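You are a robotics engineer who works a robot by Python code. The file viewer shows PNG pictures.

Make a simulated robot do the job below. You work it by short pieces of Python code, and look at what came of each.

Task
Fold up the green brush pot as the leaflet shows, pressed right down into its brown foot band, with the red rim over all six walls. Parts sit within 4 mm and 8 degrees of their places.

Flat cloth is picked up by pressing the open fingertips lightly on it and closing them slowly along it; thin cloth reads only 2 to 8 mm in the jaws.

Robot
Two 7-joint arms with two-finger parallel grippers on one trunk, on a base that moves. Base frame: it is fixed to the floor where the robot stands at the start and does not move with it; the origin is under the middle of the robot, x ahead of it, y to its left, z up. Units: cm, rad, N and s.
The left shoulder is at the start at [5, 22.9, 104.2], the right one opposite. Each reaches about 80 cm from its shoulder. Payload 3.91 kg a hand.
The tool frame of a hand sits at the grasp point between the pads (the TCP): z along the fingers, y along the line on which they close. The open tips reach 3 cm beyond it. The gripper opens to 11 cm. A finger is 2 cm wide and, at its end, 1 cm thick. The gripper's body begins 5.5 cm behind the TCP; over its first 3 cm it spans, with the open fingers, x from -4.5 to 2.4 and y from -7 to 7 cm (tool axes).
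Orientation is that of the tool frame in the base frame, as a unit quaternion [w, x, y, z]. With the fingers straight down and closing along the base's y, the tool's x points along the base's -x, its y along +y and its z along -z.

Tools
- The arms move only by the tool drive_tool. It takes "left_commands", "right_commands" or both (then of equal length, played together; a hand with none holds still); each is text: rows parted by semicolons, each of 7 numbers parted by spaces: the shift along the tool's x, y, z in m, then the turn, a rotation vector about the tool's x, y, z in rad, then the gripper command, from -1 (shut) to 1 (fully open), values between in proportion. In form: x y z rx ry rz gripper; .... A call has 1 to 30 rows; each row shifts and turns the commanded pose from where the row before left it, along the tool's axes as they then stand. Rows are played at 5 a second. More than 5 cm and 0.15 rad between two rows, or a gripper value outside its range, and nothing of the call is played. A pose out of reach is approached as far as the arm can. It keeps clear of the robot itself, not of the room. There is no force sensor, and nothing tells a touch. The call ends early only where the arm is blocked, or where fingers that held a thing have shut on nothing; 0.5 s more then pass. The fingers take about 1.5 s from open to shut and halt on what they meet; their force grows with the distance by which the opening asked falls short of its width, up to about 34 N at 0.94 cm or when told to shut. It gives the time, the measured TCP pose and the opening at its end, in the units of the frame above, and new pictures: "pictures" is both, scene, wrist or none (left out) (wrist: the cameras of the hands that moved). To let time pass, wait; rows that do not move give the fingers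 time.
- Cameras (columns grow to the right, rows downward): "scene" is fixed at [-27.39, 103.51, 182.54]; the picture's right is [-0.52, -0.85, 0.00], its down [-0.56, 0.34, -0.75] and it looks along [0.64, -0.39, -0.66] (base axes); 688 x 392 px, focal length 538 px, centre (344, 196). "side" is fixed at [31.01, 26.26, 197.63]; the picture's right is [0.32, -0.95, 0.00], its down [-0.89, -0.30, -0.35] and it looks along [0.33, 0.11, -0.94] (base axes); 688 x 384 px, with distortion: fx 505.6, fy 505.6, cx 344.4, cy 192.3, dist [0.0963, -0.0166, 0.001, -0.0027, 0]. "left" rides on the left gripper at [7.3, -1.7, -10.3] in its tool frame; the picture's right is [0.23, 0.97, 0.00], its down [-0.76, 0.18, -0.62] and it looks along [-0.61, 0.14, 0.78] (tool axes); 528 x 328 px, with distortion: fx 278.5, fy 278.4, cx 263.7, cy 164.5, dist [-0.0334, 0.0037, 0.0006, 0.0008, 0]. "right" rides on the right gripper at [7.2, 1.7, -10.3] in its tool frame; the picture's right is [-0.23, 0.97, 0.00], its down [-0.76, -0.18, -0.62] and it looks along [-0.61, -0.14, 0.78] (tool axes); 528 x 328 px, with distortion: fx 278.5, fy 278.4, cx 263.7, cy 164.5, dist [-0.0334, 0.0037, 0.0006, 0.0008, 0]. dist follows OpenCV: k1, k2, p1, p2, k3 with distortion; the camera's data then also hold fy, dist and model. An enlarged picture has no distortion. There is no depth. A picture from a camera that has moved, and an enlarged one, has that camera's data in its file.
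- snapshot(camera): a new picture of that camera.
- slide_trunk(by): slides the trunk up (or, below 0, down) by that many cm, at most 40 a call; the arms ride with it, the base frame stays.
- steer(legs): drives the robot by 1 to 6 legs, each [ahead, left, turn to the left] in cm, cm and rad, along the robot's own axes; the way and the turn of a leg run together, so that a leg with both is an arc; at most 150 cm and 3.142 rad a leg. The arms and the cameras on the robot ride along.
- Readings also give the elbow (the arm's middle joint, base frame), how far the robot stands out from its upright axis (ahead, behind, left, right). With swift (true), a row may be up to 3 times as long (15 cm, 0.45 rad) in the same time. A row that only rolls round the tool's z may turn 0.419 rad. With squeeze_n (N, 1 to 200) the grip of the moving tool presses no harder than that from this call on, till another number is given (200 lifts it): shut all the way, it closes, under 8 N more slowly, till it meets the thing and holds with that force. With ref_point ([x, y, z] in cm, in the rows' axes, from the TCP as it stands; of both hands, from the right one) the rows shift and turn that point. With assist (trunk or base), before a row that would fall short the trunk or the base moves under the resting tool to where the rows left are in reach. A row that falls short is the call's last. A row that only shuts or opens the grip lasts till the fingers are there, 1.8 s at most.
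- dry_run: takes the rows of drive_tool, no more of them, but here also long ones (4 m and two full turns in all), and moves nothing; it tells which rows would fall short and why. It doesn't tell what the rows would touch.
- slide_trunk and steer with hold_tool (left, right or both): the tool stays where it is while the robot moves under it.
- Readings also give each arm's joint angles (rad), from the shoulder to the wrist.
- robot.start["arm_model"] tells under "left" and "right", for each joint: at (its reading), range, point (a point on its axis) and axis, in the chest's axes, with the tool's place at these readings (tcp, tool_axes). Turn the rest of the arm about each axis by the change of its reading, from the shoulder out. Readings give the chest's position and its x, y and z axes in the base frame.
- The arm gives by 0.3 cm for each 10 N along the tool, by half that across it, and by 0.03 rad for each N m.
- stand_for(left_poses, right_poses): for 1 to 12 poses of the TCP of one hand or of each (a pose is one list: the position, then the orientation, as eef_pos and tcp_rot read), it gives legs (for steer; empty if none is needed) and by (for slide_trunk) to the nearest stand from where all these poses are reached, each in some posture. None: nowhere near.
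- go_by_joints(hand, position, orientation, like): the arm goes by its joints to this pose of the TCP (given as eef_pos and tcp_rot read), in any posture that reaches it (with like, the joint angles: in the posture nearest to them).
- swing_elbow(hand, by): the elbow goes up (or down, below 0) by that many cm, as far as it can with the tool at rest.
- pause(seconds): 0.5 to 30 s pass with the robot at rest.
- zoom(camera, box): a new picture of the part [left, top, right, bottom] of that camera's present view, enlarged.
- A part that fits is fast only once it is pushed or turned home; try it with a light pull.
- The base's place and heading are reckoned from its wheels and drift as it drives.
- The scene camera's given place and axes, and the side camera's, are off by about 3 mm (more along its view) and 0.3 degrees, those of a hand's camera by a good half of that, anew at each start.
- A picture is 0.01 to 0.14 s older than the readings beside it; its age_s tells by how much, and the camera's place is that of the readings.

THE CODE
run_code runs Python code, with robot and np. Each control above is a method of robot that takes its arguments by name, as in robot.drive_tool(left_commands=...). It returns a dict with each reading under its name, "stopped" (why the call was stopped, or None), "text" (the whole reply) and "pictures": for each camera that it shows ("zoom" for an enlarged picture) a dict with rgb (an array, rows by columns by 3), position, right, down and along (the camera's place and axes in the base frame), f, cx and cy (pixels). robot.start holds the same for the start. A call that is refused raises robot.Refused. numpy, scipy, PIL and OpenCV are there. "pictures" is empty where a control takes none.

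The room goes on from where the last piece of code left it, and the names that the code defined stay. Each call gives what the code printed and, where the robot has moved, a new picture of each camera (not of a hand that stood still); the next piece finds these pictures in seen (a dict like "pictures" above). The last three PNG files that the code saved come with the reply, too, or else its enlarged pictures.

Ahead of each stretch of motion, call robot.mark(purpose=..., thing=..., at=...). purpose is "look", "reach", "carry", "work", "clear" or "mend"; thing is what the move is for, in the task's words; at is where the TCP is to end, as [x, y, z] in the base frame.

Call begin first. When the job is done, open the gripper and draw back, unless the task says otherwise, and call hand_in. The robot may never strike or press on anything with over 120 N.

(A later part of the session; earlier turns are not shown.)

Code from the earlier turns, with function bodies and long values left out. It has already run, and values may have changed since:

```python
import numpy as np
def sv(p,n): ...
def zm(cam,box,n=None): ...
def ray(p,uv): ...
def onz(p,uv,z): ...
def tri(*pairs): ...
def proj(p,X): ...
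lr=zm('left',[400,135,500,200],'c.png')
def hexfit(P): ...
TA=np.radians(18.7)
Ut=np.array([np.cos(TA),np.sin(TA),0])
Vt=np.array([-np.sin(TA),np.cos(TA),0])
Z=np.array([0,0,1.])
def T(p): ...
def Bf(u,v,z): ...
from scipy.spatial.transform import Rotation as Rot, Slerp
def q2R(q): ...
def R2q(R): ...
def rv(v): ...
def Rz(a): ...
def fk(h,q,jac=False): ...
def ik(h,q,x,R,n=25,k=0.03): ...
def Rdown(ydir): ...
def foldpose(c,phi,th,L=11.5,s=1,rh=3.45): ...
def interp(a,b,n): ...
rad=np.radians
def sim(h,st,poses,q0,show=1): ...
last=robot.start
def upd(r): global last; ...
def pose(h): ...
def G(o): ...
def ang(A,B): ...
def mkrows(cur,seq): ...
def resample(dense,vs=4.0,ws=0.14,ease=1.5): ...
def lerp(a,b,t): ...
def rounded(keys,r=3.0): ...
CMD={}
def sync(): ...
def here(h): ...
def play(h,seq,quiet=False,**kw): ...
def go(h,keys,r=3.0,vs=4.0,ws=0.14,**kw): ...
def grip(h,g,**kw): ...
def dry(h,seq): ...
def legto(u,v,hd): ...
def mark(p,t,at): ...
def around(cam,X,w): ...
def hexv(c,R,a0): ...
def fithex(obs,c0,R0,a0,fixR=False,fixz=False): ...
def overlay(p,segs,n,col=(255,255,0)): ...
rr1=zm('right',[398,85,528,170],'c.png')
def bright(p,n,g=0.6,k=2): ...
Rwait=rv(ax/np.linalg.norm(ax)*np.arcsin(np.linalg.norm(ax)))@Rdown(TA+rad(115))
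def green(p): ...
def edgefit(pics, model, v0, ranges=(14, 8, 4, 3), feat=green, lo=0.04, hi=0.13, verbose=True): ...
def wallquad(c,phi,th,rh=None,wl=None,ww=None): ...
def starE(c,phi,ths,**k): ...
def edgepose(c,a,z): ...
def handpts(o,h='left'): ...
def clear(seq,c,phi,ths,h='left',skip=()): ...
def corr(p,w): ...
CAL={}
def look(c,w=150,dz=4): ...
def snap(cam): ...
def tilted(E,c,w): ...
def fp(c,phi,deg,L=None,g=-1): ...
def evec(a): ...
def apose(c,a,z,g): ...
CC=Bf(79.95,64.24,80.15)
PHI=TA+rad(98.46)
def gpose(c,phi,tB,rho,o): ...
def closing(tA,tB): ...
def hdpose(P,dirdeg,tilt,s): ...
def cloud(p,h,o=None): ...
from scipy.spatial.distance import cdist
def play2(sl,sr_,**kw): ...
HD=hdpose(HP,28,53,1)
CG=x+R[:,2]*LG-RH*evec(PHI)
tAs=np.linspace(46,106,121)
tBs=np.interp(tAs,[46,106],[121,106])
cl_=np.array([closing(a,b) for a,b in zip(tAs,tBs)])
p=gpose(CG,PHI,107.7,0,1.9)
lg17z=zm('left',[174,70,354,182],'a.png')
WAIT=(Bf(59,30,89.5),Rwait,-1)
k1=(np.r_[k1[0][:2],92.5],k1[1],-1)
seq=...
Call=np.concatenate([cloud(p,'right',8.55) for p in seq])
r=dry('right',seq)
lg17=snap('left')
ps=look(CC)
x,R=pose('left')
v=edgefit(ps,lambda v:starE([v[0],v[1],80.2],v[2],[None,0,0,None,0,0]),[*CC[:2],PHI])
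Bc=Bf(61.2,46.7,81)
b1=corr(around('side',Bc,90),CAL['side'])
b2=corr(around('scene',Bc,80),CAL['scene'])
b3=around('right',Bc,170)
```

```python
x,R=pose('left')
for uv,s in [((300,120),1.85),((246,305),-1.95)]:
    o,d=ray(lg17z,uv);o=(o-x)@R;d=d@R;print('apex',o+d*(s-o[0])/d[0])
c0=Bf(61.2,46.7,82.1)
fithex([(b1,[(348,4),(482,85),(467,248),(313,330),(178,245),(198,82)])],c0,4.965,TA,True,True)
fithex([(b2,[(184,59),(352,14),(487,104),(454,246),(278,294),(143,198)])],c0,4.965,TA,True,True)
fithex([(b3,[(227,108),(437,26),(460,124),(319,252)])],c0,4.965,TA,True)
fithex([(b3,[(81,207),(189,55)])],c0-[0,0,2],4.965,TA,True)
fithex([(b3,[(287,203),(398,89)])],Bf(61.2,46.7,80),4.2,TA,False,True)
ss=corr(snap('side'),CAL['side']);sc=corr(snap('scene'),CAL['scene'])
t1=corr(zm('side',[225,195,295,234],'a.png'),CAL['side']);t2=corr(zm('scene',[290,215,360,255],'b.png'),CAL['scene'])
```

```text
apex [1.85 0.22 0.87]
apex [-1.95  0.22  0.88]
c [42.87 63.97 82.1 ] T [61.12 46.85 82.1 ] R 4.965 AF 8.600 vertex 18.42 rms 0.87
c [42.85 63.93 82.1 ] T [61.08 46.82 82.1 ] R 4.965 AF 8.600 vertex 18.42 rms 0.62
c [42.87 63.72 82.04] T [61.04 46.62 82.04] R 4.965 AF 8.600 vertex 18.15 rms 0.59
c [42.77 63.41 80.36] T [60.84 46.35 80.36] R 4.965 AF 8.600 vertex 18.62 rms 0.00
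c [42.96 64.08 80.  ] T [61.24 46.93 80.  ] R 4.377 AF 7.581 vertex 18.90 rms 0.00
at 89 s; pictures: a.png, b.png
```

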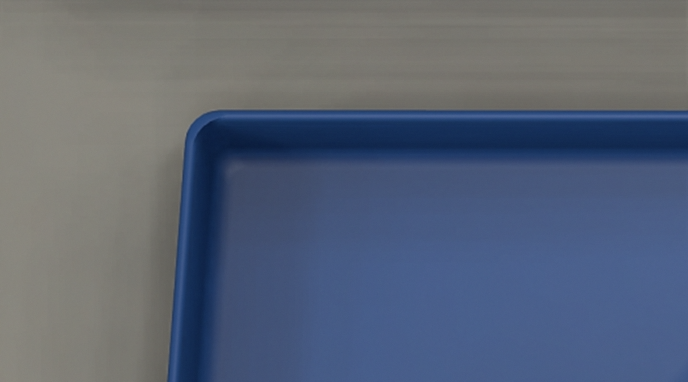

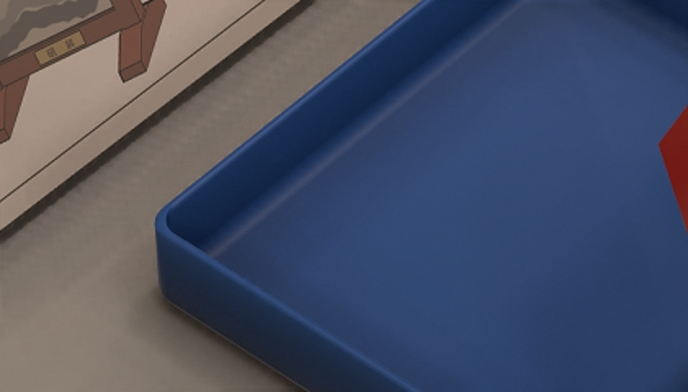

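```python
print('tray top',T(tri((t1,(197,122)),(t2,(160,220)))[0]))
BAND=Bf(61.08,46.62,0);PB=TA+rad(89.6)
x,R=pose('left');CMD['left']=(CMD['left'][0],CMD['left'][1])
RB=Rdown(PB-rad(.2))
seq=resample(rounded([here('left'),(CMD['left'][0]+[0,0,4.2],CMD['left'][1],-1),(Bf(65,56,95.6),RB,-1),(BAND-.07*Ut+[0,0,95.0],RB,-1)],3),vs=2.6)
W=np.array([T(q) for x,R,g in seq for i in (1,2,4,5) for q in wallquad(x-[0,0,11.3],np.arctan2(R[1,1],R[0,1])+i*np.pi/3,0)])
print('leaflet',np.hypot(np.clip(80.5-W[:,0],0,None),np.clip(W[:,1]-44,0,None)).min(),'hands',cdist(cloud(seq[-1],'left',1.7),cloud(here('right'),'right',8.55)).min(),'wall-right hand',cdist(W,[T(q) for q in cloud(here('right'),'right',8.55)]).min())
r=dry('left',seq+[(BAND+[0,0,90],RB,-1)]);assert 'every row' in r['text']
mark('carry','green brush pot',seq[-1][0])
play('left',seq)
lg18=snap('left');lg18z=zm('left',[150,0,390,149],'a.png');b3=around('right',Bc,190);bright(b3,'b.png',k=1);b2=corr(around('scene',Bc,120),CAL['scene']);sv(b2,'c.png')
```

```text
tray top [76.1  38.57 83.01]
leaflet 4.374440674398331 hands 4.903044169596105 wall-right hand 8.12900895002424
every row is in reach
left 14 rows t 92.5 pos [42.85 63.67 94.93] err [ 0.01 -0.05 -0.07] aerr 0.006 open 1.65 q [ 1.44  0.27 -1.37  1.85  1.49 -1.76  1.75] elb [ 64.56  75.89 108.28]
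at 92 s; pictures: scene, left, side, a.png, b.png, c.png
```

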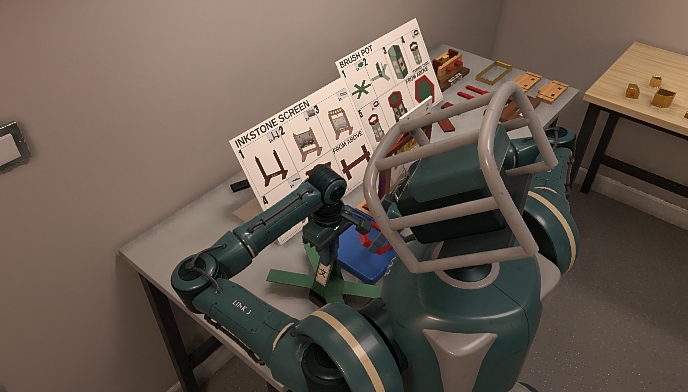

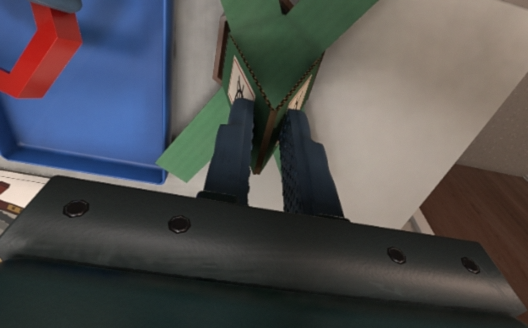

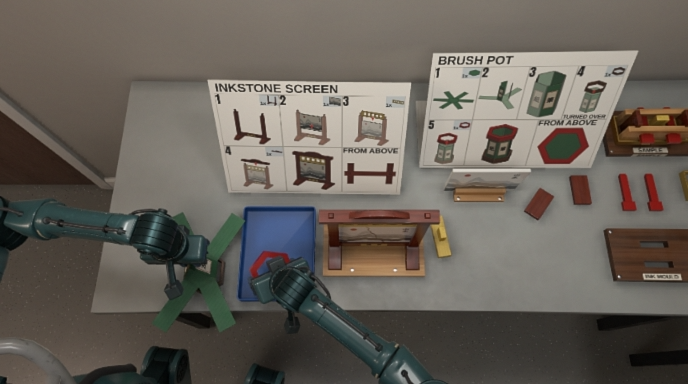

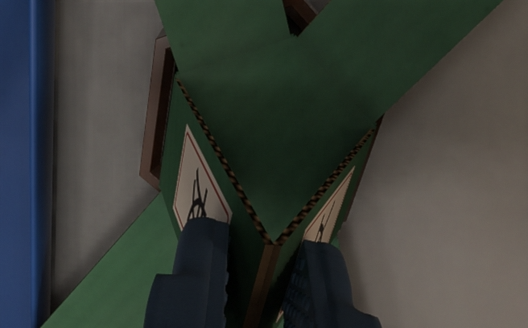

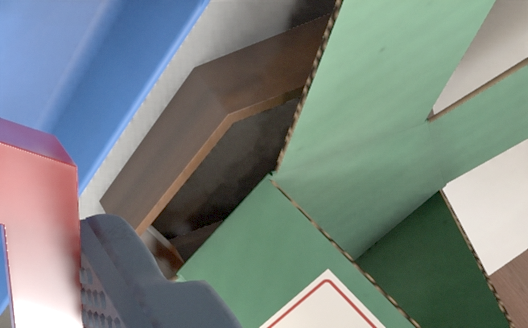

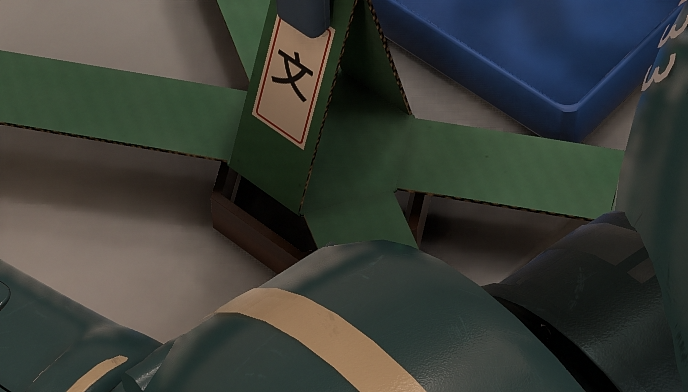

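```python
x,R=pose('left');f0=x+R[:,2]*11.19;print('nominal',T(f0))
ps=look(f0,dz=0)
for pics in ([lg18],ps,ps+[lg18]):
    v=edgefit(pics,lambda v:starE([v[0],v[1],f0[2]+.03],v[2],[None,v[3],v[4],None,v[5],v[6]]),[*f0[:2],PB,0,0,0,0]);print(T(np.r_[v[:2],0]),np.degrees(v[2]-TA),np.degrees(v[3:]))
print('left cam');fithex([(lg18z,[(155,38),(139,175)])],c0,4.965,TA,True,True);fithex([(lg18z,[(177,71),(295,36),(383,115)])],f0,3.98,TA,True)
print('right cam');fithex([(b3,[(274,176),(431,121),(443,190)])],f0,3.98,TA,True);fithex([(b3,[(274,176),(431,121),(443,190)])],f0,3.98,TA,True,True)
overlay(b3,[hexv(f0,4,PB-np.pi/2),hexv(BAND+[0,0,82.05],4.965,rad(18.3))],'a.png')
```

```text
nominal [61.   46.55 83.74]
n [49] med 0.22
[61.06 46.91  0.  ] 89.21373112965004 [  1.32 -21.54   0.23   0.22]
n [132, 91] med 0.53
[61.18 46.97  0.  ] 89.61042422284638 [4.11 1.14 0.19 2.53]
n [133, 91, 49] med 0.54
[61.17 46.96  0.  ] 89.5559144865994 [ 3.93  1.23 -0.18  2.52]
left cam
c [42.78 63.86 82.1 ] T [60.99 46.77 82.1 ] R 4.965 AF 8.600 vertex 18.56 rms 0.02
c [42.58 64.08 84.12] T [60.87 47.04 84.12] R 2.234 AF 3.870 vertex 20.09 rms 3.15
right cam
c [42.75 62.57 84.52] T [60.56 45.56 84.52] R 7.518 AF 13.022 vertex 16.22 rms 0.76
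c [42.87 64.13 83.74] T [61.17 47.   83.74] R 3.980 AF 6.894 vertex 17.47 rms 3.45
at 92 s; pictures: a.png
```

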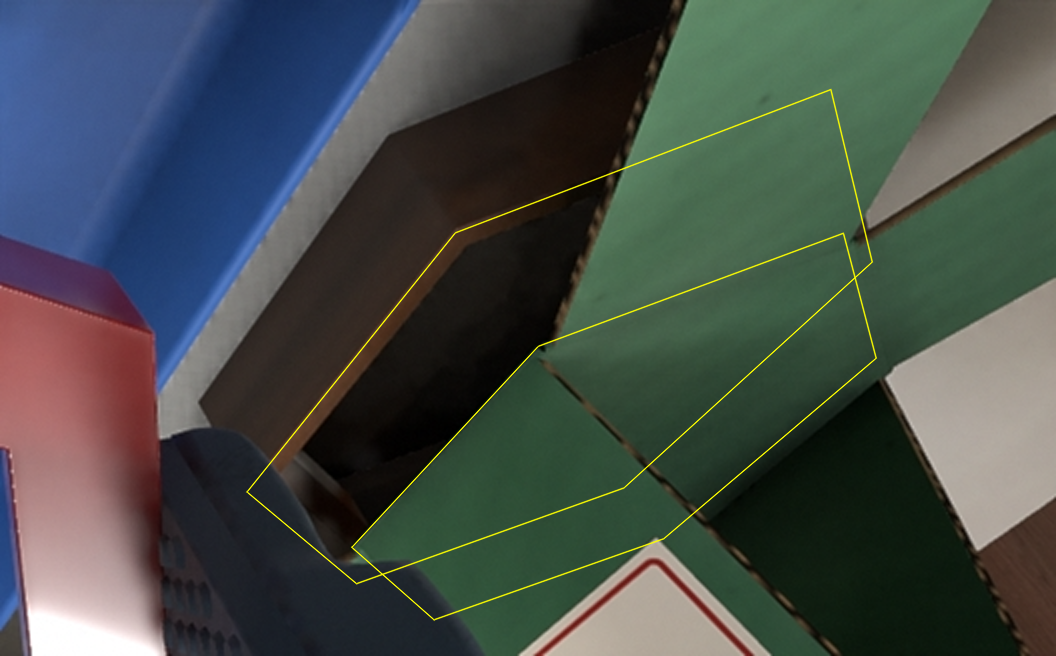

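```python
Rt=rv(Ut*rad(-1.2));tip=CMD['left'][0]+3*RB[:,2]
RB2=Rt@RB;XB=tip-3*RB2[:,2]
def atz(z,g=-1): return (np.r_[XB[:2],z],RB2,g)
mark('work','green brush pot',atz(91.3)[0])
play('left',[atz(z) for z in (94.5,94.0,93.6,93.35,93.15,92.95,92.75,92.55,92.4)],squeeze_n=25)
lg19=snap('left');ps=look(BAND+[0,0,82]);sv(ps[0],'a.png');sv(ps[1],'b.png');b3=around('right',Bc,190);bright(b3,'c.png',k=1)
```

```text
left 9 rows t 94.4 pos [42.96 63.69 93.2 ] err [ 0.14 -0.09  0.8 ] aerr 0.014 open 1.64 q [ 1.39  0.29 -1.39  1.87  1.44 -1.72  1.74] elb [ 64.51  76.6  107.46]
at 94 s; pictures: scene, left, side, a.png, b.png, c.png
```

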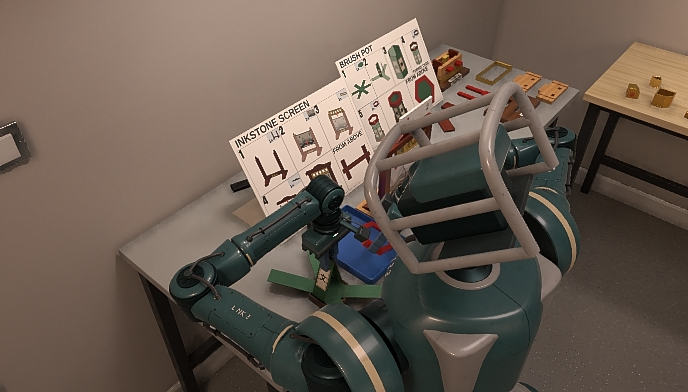

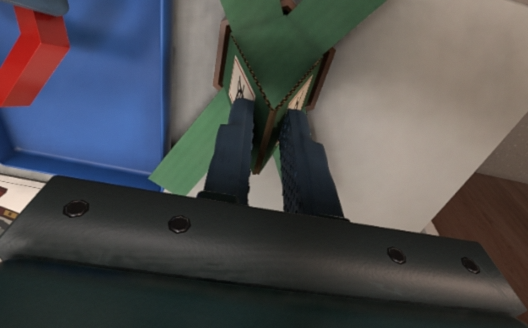

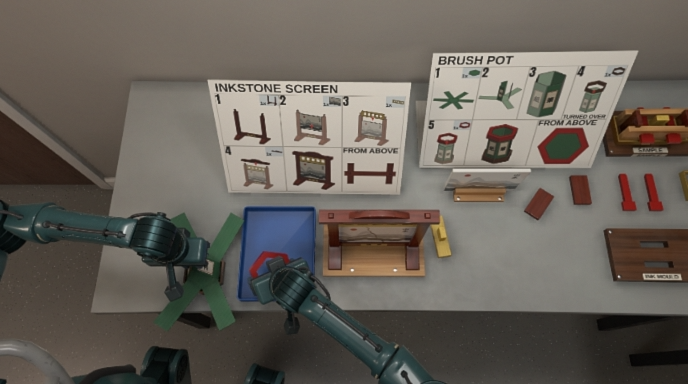

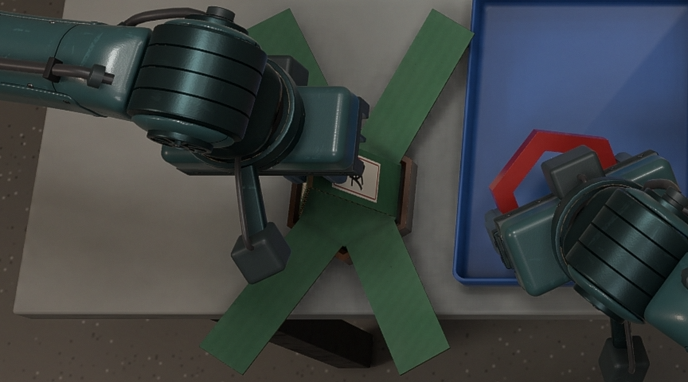

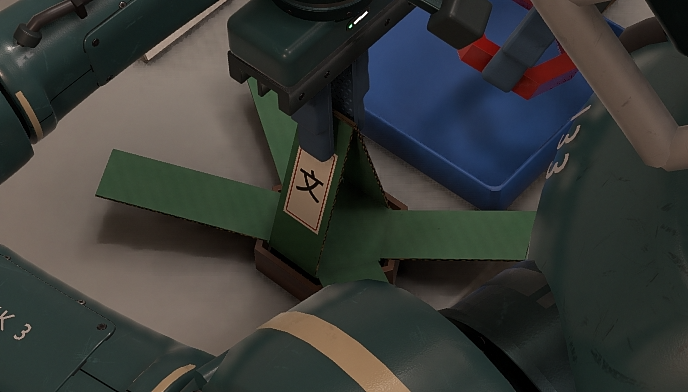

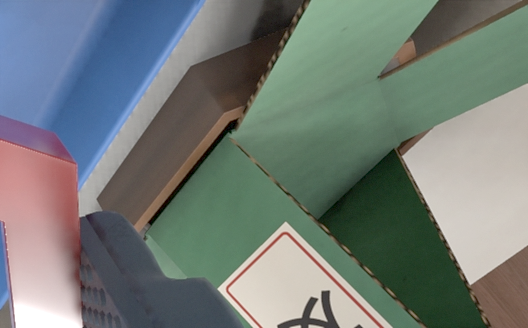

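```python
def fitwalls(pics,c,phi,ths,idx,rs=(14,8,4,3)):
    def mdl(v):
        t=[None]*6
        for j,i in enumerate(idx): t[i]=v[3+j]
        return starE([v[0],v[1],c[2]],v[2],t)
    v=edgefit(pics,mdl,[*c[:2],phi]+[rad(t) for t in ths],ranges=rs);print(T(np.r_[v[:2],c[2]]),np.degrees(v[2]-TA).round(2),np.degrees(v[3:]));return v
x,R=pose('left');f0=np.r_[BAND[:2]+.2*Vt[:2],x[2]-11.16]
v=fitwalls(ps+[lg19],f0,PB,[14]*4,(1,2,4,5),(22,14,8,4,3))
print(T(x),np.degrees(T(Rot.from_matrix(R@RB.T).as_rotvec())))
for p,n in zip(ps,'ab'): overlay(p,[wallquad([v[0],v[1],f0[2]],v[2]+i*np.pi/3,v[3+j]) for j,i in enumerate((1,2,4,5))],n+'.png')
lg19z=zm('left',[190,0,360,106]);bright(lg19z,'c.png')
```

```text
n [142, 79, 49] med 0.42
[61.23 46.83 82.04] 89.72 [12.9  13.8  14.79 11.02]
[61.11 46.55 93.2 ] [-1.9  -0.26  0.32]
at 94 s; pictures: a.png, b.png, c.png
```

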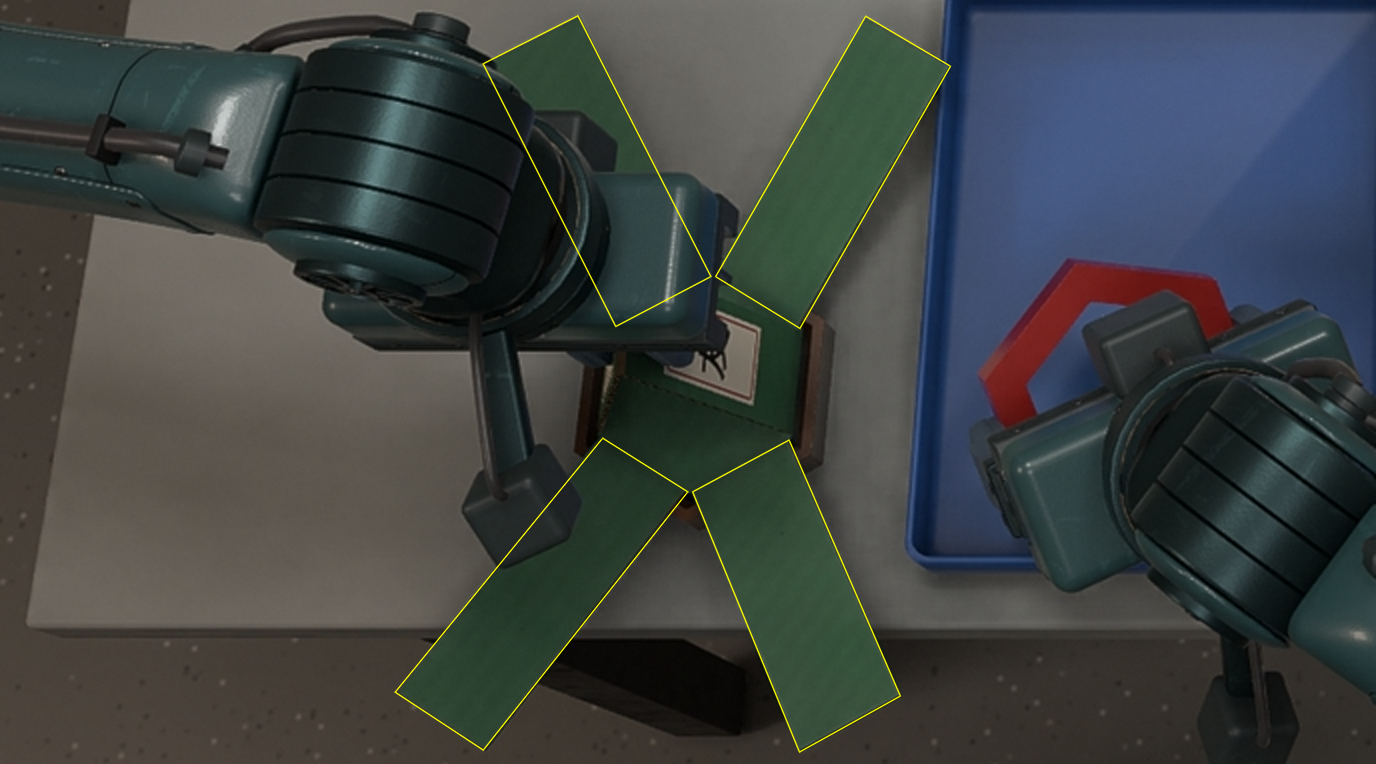

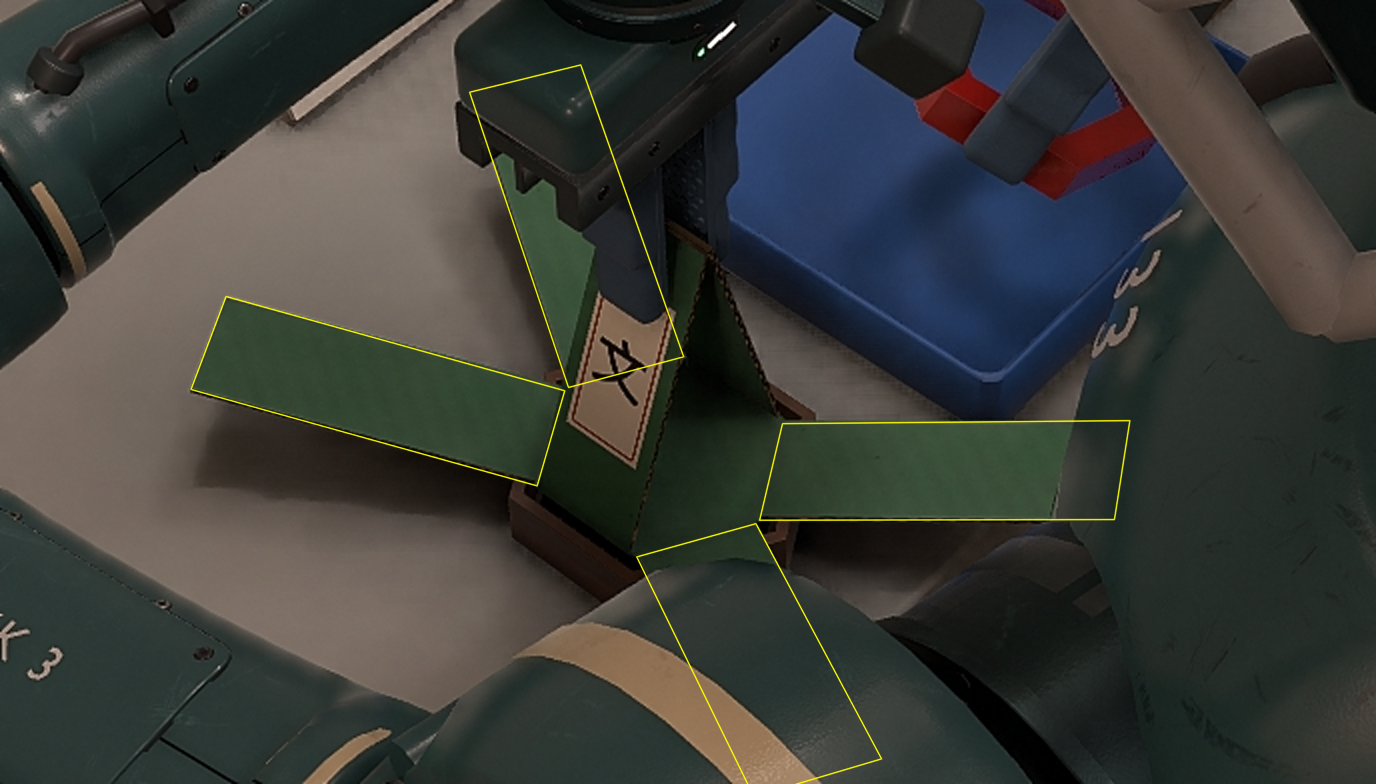

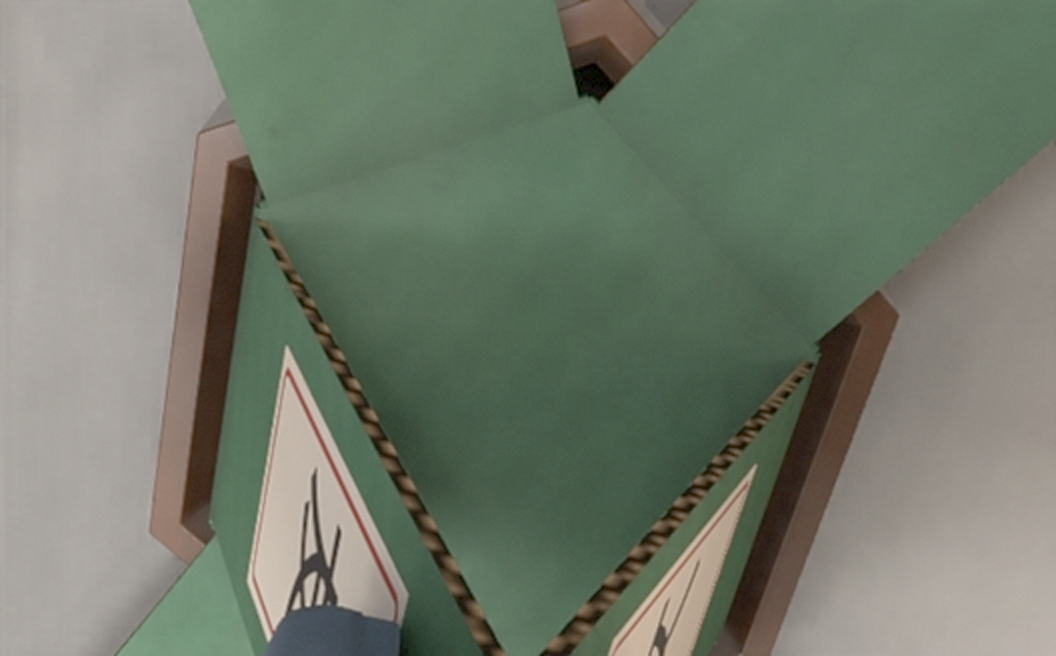

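```python
play('left',[atz(z) for z in (92.3,92.15,92.0,91.85,91.7,91.6)],squeeze_n=34)
lg20=snap('left');ps=look(BAND+[0,0,82]);sv(ps[0],'a.png');sv(ps[1],'b.png');lg20z=zm('left',[150,0,390,190],'c.png')
```

```text
left 6 rows t 95.9 pos [42.92 63.65 92.45] err [ 0.1  -0.13  0.85] aerr 0.016 open 1.63 q [ 1.38  0.29 -1.4   1.87  1.43 -1.7   1.74] elb [ 64.08  76.84 106.72]
at 97 s; pictures: scene, left, side, a.png, b.png, c.png
```

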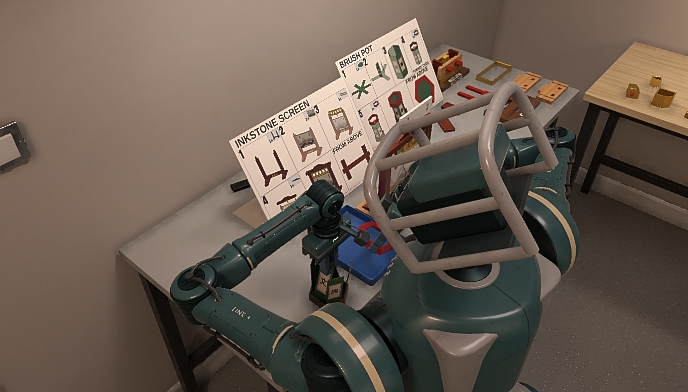

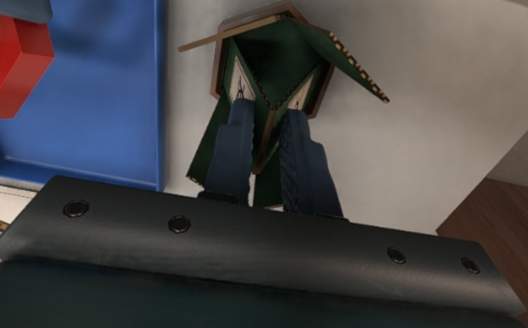

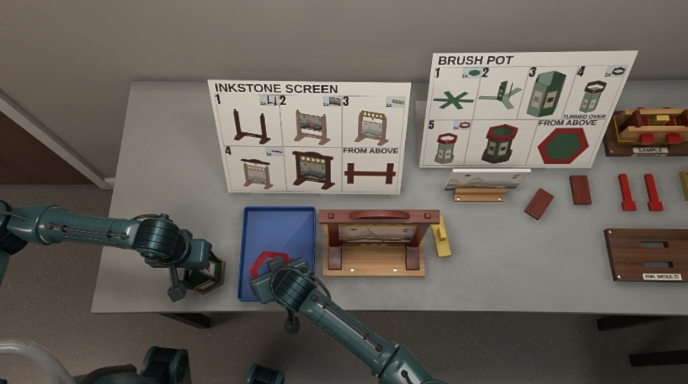

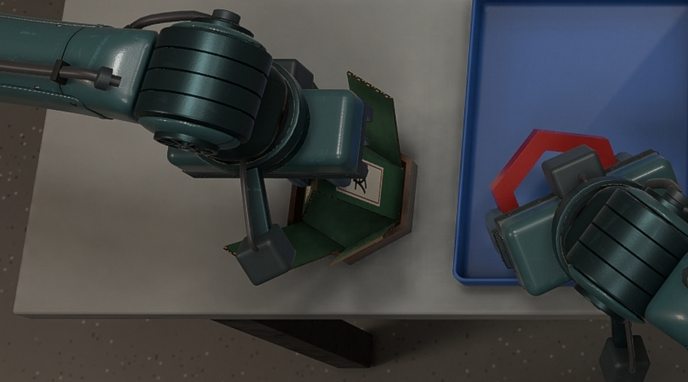

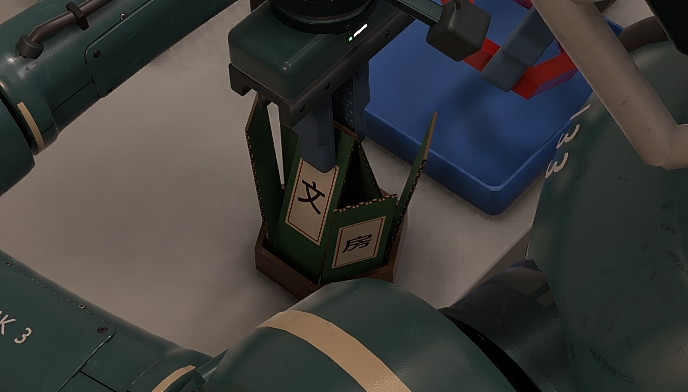

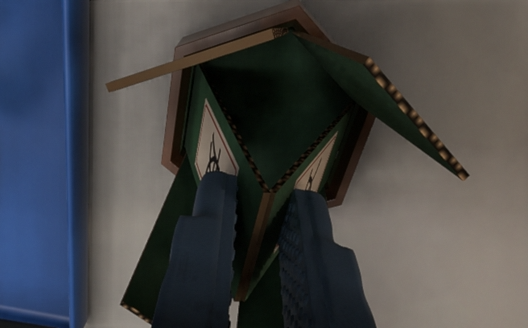

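```python
play('left',[atz(z) for z in (91.45,91.25,91.05,90.85,90.65,90.45,90.3,90.2)])
lg21=snap('left');ps=look(BAND+[0,0,82],110);sv(ps[0],'a.png');sv(ps[1],'b.png');lg21z=zm('left',[150,0,390,190]);bright(lg21z,'c.png')
```

```text
left 8 rows t 98.5 pos [43.04 63.83 91.38] err [0.22 0.05 1.18] aerr 0.016 open 1.63 q [ 1.38  0.3  -1.43  1.87  1.41 -1.67  1.74] elb [ 64.16  76.75 106.51]
at 99 s; pictures: scene, left, side, a.png, b.png, c.png
```

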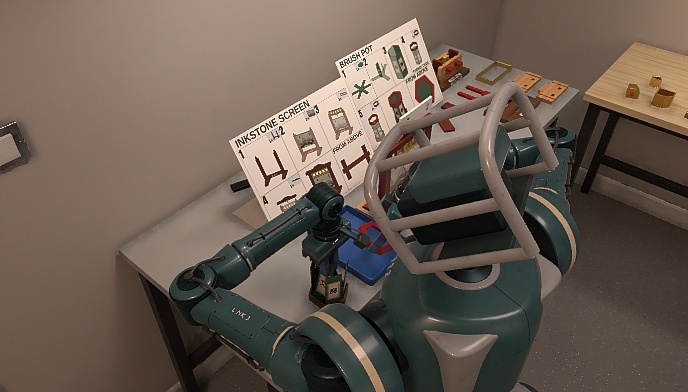

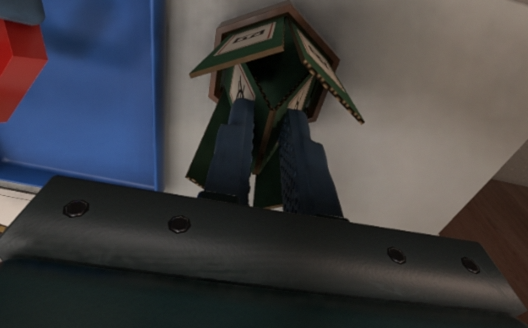

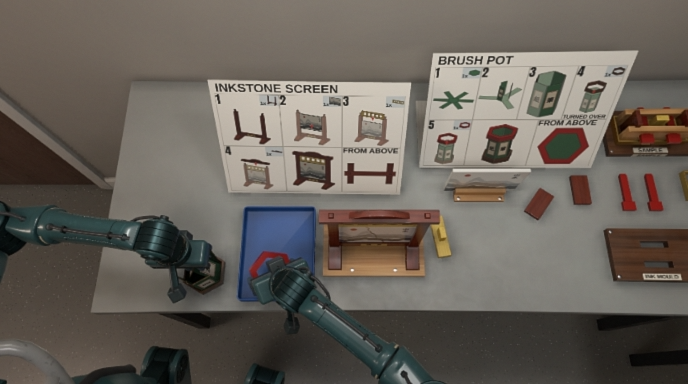

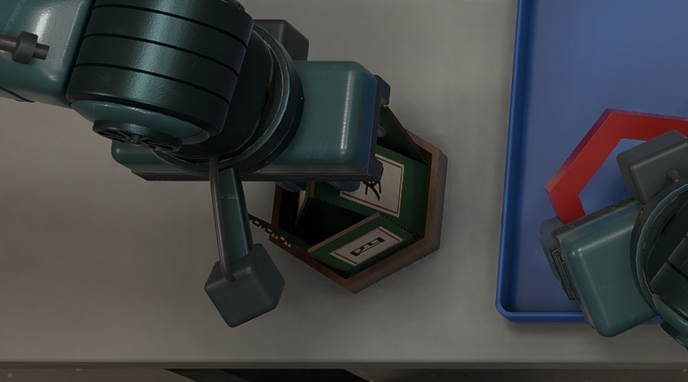

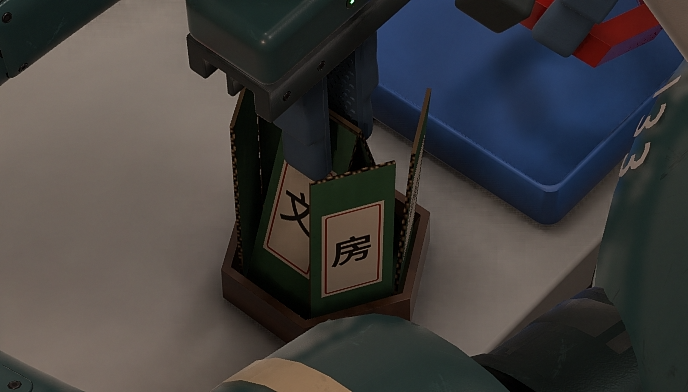

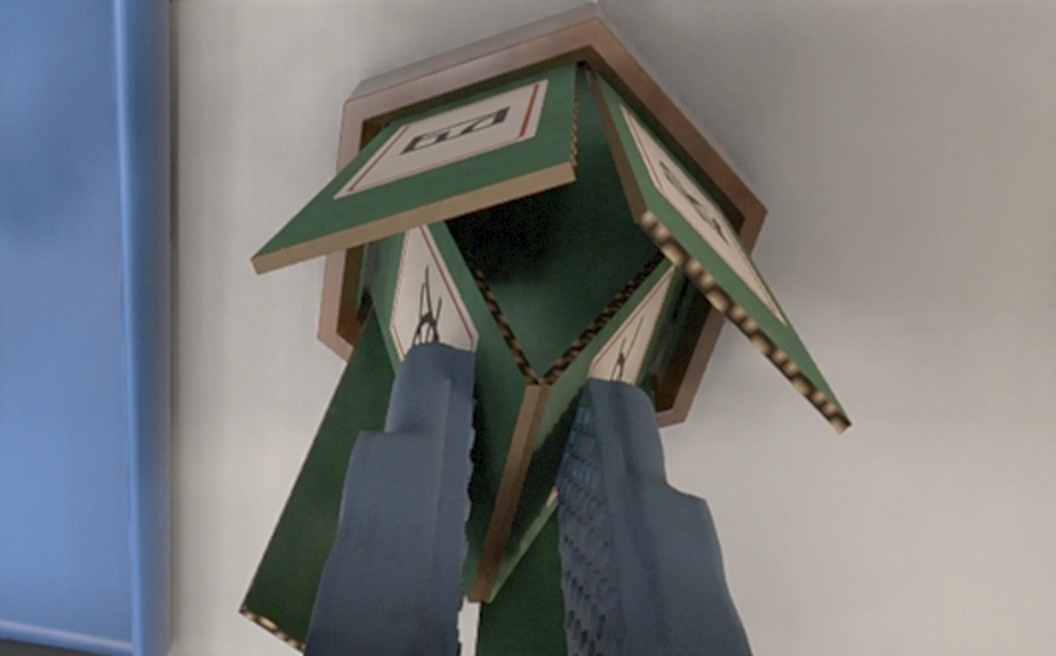

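```python
play('left',[atz(z) for z in (90.05,89.9)])
lg22=snap('left')
play('left',[atz(z) for z in (90.3,90.9,91.5,91.9,92.1)])
lg23=snap('left');b3=around('right',Bc+[0,0,2],220);bright(b3,'a.png',k=1);lg23z=zm('left',[150,0,390,190]);bright(lg23z,'c.png')
print(np.abs(lg23['rgb'][5:110,205:335].astype(float)-lg22['rgb'][5:110,205:335]).mean())
```

```text
left 2 rows t 99.2 pos [43.06 63.81 91.37] err [0.24 0.03 1.47] aerr 0.019 open 1.63 q [ 1.37  0.3  -1.43  1.87  1.41 -1.67  1.73] elb [ 64.16  76.75 106.51]
left 5 rows t 100.7 pos [42.92 63.88 92.15] err [0.1  0.1  0.05] aerr 0.008 open 1.62 q [ 1.39  0.3  -1.41  1.87  1.43 -1.69  1.74] elb [ 64.38  76.8  106.87]
5.237167277167277
at 101 s; pictures: scene, left, side, a.png, c.png
```

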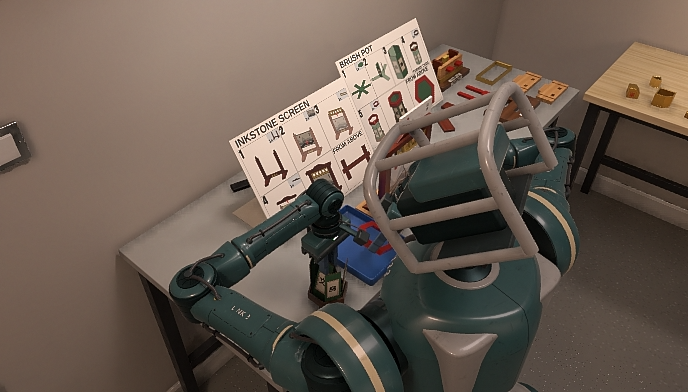

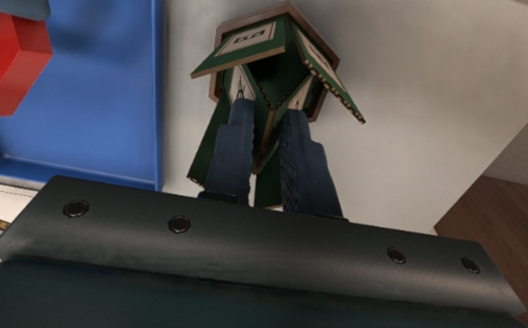

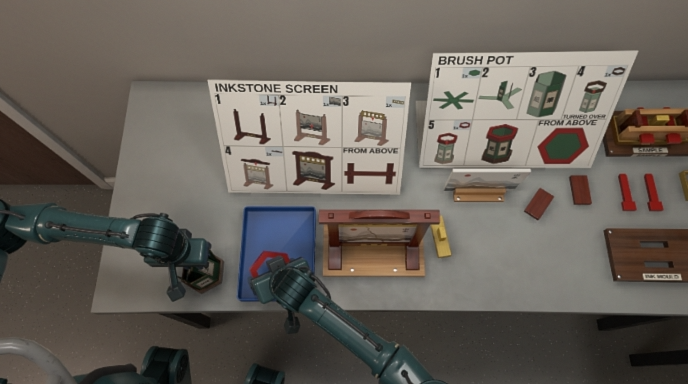

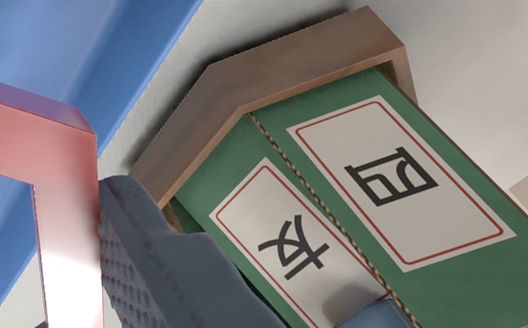

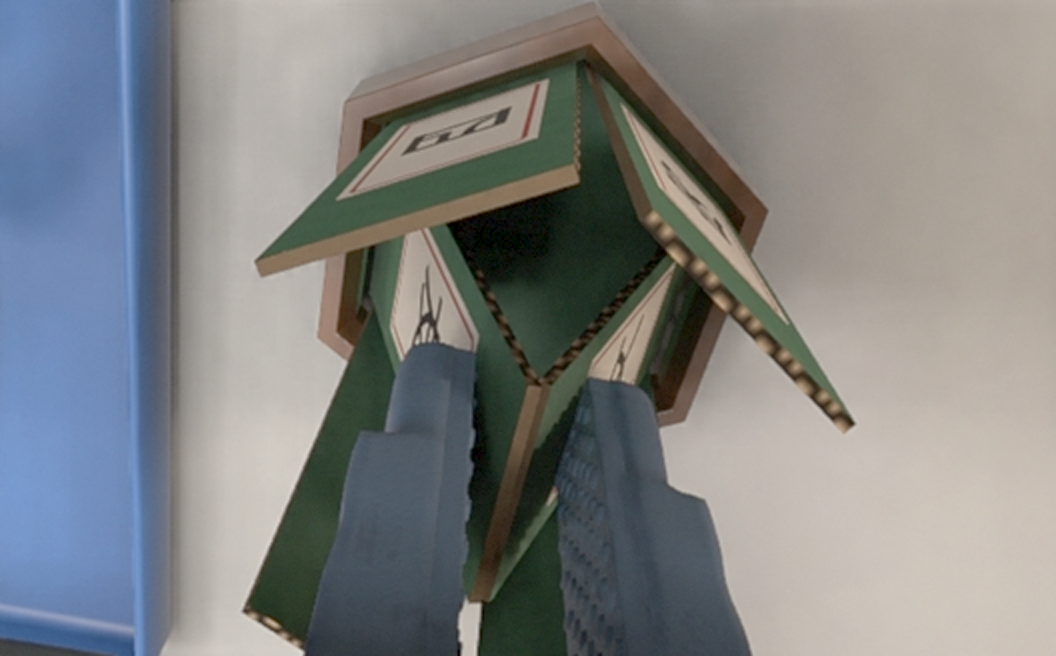

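```python
POT=Bf(66,53,0)
Rl=rv(Ut*rad(.3))@RB2
mark('carry','green brush pot',POT+[0,0,91.3])
go('left',[(POT+[0,0,92.3],Rl,-1),(POT+[0,0,91.25],Rl,-1)],r=.6,vs=1.8)
pset=pose('left')
mark('clear','green brush pot',POT+[0,0,91.6])
play('left',[(POT+[0,0,z],Rl,G(o)) for z,o in [(91.35,2.2),(91.45,3.2),(91.5,4.2),(91.55,5.2),(91.6,6.2),(91.6,7.2),(91.6,8.2),(91.6,9.2),(91.6,10)]],squeeze_n=200)
lg24=snap('left');ps=look(POT+[0,0,82],110);sv(ps[0],'a.png');sv(ps[1],'b.png');lg24z=zm('left',[110,0,430,210]);bright(lg24z,'c.png')
```

```text
left 7 rows t 102.4 pos [45.55 71.26 91.54] err [ 0.03 -0.1   0.29] aerr 0.006 open 1.6 q [ 1.37  0.5  -1.39  1.88  1.43 -1.68  1.54] elb [ 63.25  82.77 106.73]
left 9 rows t 105.4 pos [45.61 71.26 91.56] err [ 0.09 -0.1  -0.04] aerr 0.005 open 9.99 q [ 1.37  0.5  -1.39  1.88  1.43 -1.69  1.54] elb [ 63.13  83.18 106.95]
at 105 s; pictures: scene, left, side, a.png, b.png, c.png
```

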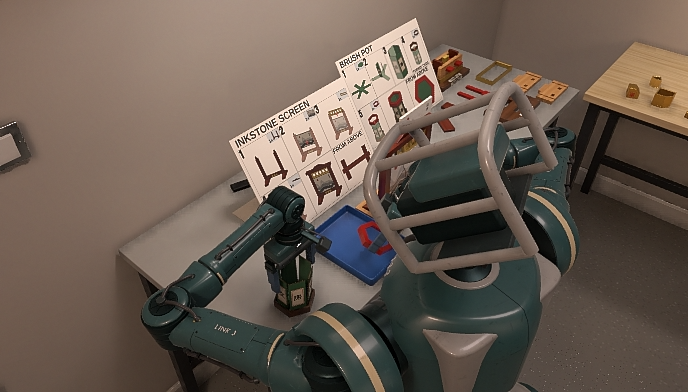

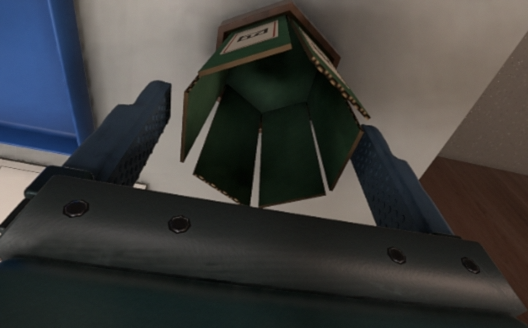

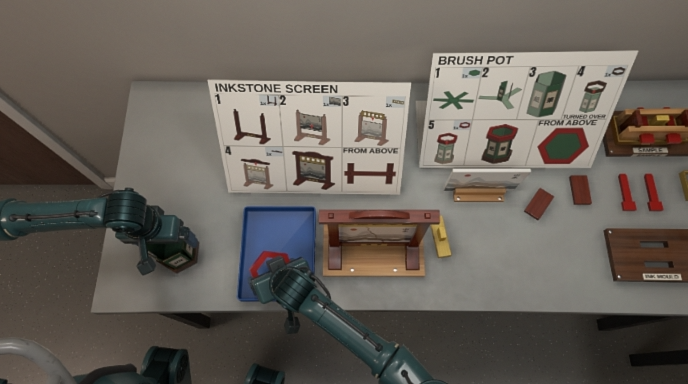

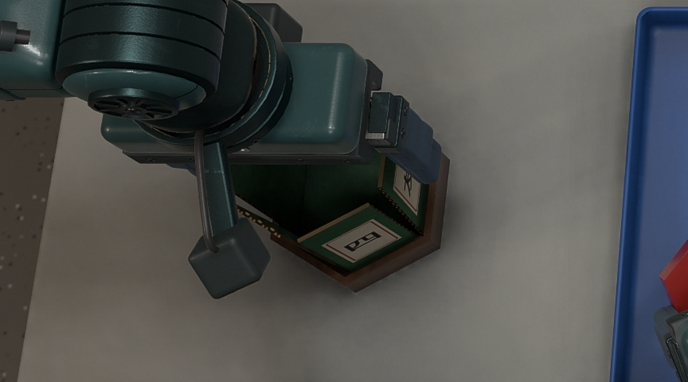

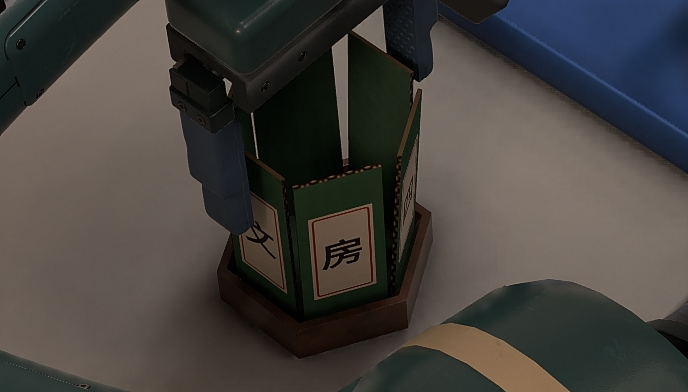

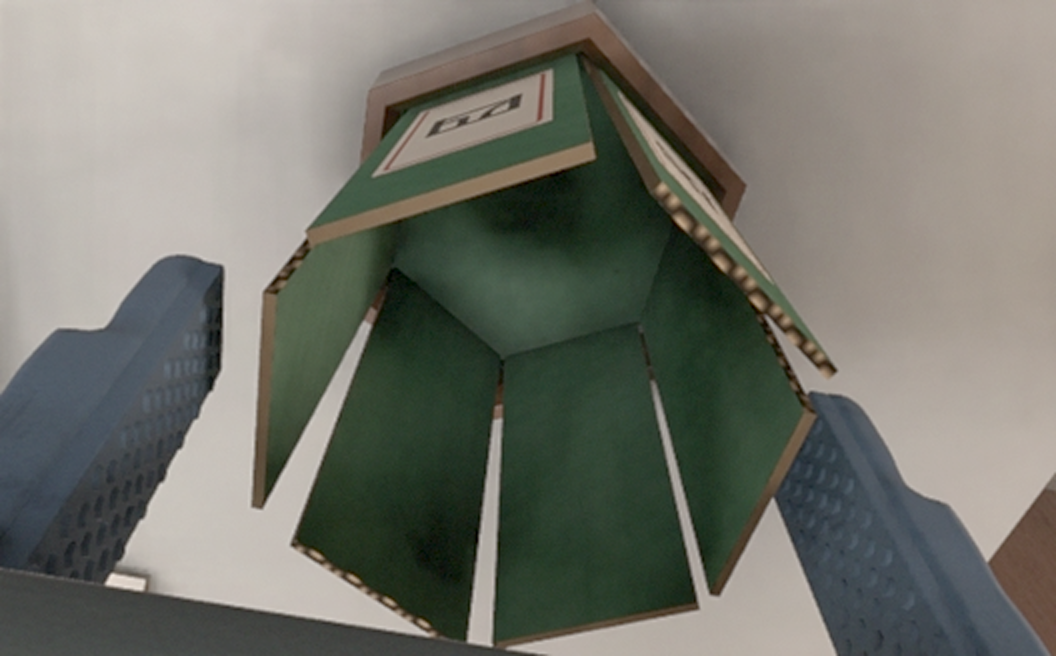

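```python
OUT={210:[(306,231),(593,142)],150:[(663,181),(836,371)],90:[(816,413),(718,595)],30:[(698,609),(494,650)],330:[(291,544),(432,637)],270:[(264,293),(252,506)]}
INN={210:[(310,246),(595,157)],150:[(652,192),(826,378)],90:[(806,408),(709,592)],270:[(276,294),(262,508)]}
h2=lambda a:((a[0]+.5)/2-.5,(a[1]+.5)/2-.5)
vb=fithex([(lg24z,[h2(a) for a in [(369,89),(594,13),(746,187)]])],POT+[0,0,82.1],4.965,TA,True,True)
vf=fithex([(lg24z,[h2(a) for a in [(396,267),(503,356),(639,322)]])],POT+[0,0,80.3],3.9,TA,True)
for zt in (91.1,91.3):
    print(zt)
    for k,pp in OUT.items():
        P=np.array([onz(lg24z,h2(a),zt) for a in pp]);n=evec(vb[4]+rad(k));c_=np.r_[vb[:2],zt]
        print(k,'r',(P-c_)@n,'lat',(P-c_)@np.cross(Z,n),'w %.2f'%np.linalg.norm(P[0]-P[1]),'inner',(np.array([onz(lg24z,h2(a),zt) for a in INN[k]])-c_)@n if k in INN else '')
rz=zm('right',[150,10,370,210]);bright(rz,'a.png',g=.8)
bright(rr1,'b.png',g=.45);bright(lr,'c.png',g=.45)
```

```text
c [45.35 71.75 82.04] T [65.96 53.43 82.04] R 4.965 AF 8.600 vertex 18.10 rms 0.43
c [45.46 71.93 80.04] T [66.12 53.56 80.04] R 3.900 AF 6.755 vertex 18.30 rms 0.37
91.1
210 r [4.33 4.34] lat [ 1.9  -1.87] w 3.78 inner [4.13 4.16]
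150 r [4.07 4.06] lat [ 1.86 -1.91] w 3.77 inner [3.89 3.9 ]
90 r [3.72 3.71] lat [ 1.86 -1.92] w 3.78 inner [3.54 3.53]
30 r [3.76 3.79] lat [ 1.87 -1.9 ] w 3.77 inner 
330 r [4.02 4.08] lat [-1.83  1.29] w 3.12 inner 
270 r [4.29 4.27] lat [-1.81  1.91] w 3.72 inner [4.13 4.11]
91.3
210 r [4.38 4.39] lat [ 1.83 -1.87] w 3.71 inner [4.19 4.22]
150 r [4.1  4.08] lat [ 1.93 -1.78] w 3.70 inner [3.92 3.92]
90 r [3.61 3.6 ] lat [ 1.95 -1.75] w 3.71 inner [3.44 3.43]
30 r [3.56 3.59] lat [ 1.87 -1.83] w 3.70 inner 
330 r [3.85 3.91] lat [-1.9   1.17] w 3.07 inner 
270 r [4.25 4.23] lat [-1.91  1.74] w 3.65 inner [4.09 4.07]
at 105 s; pictures: a.png, b.png, c.png
```

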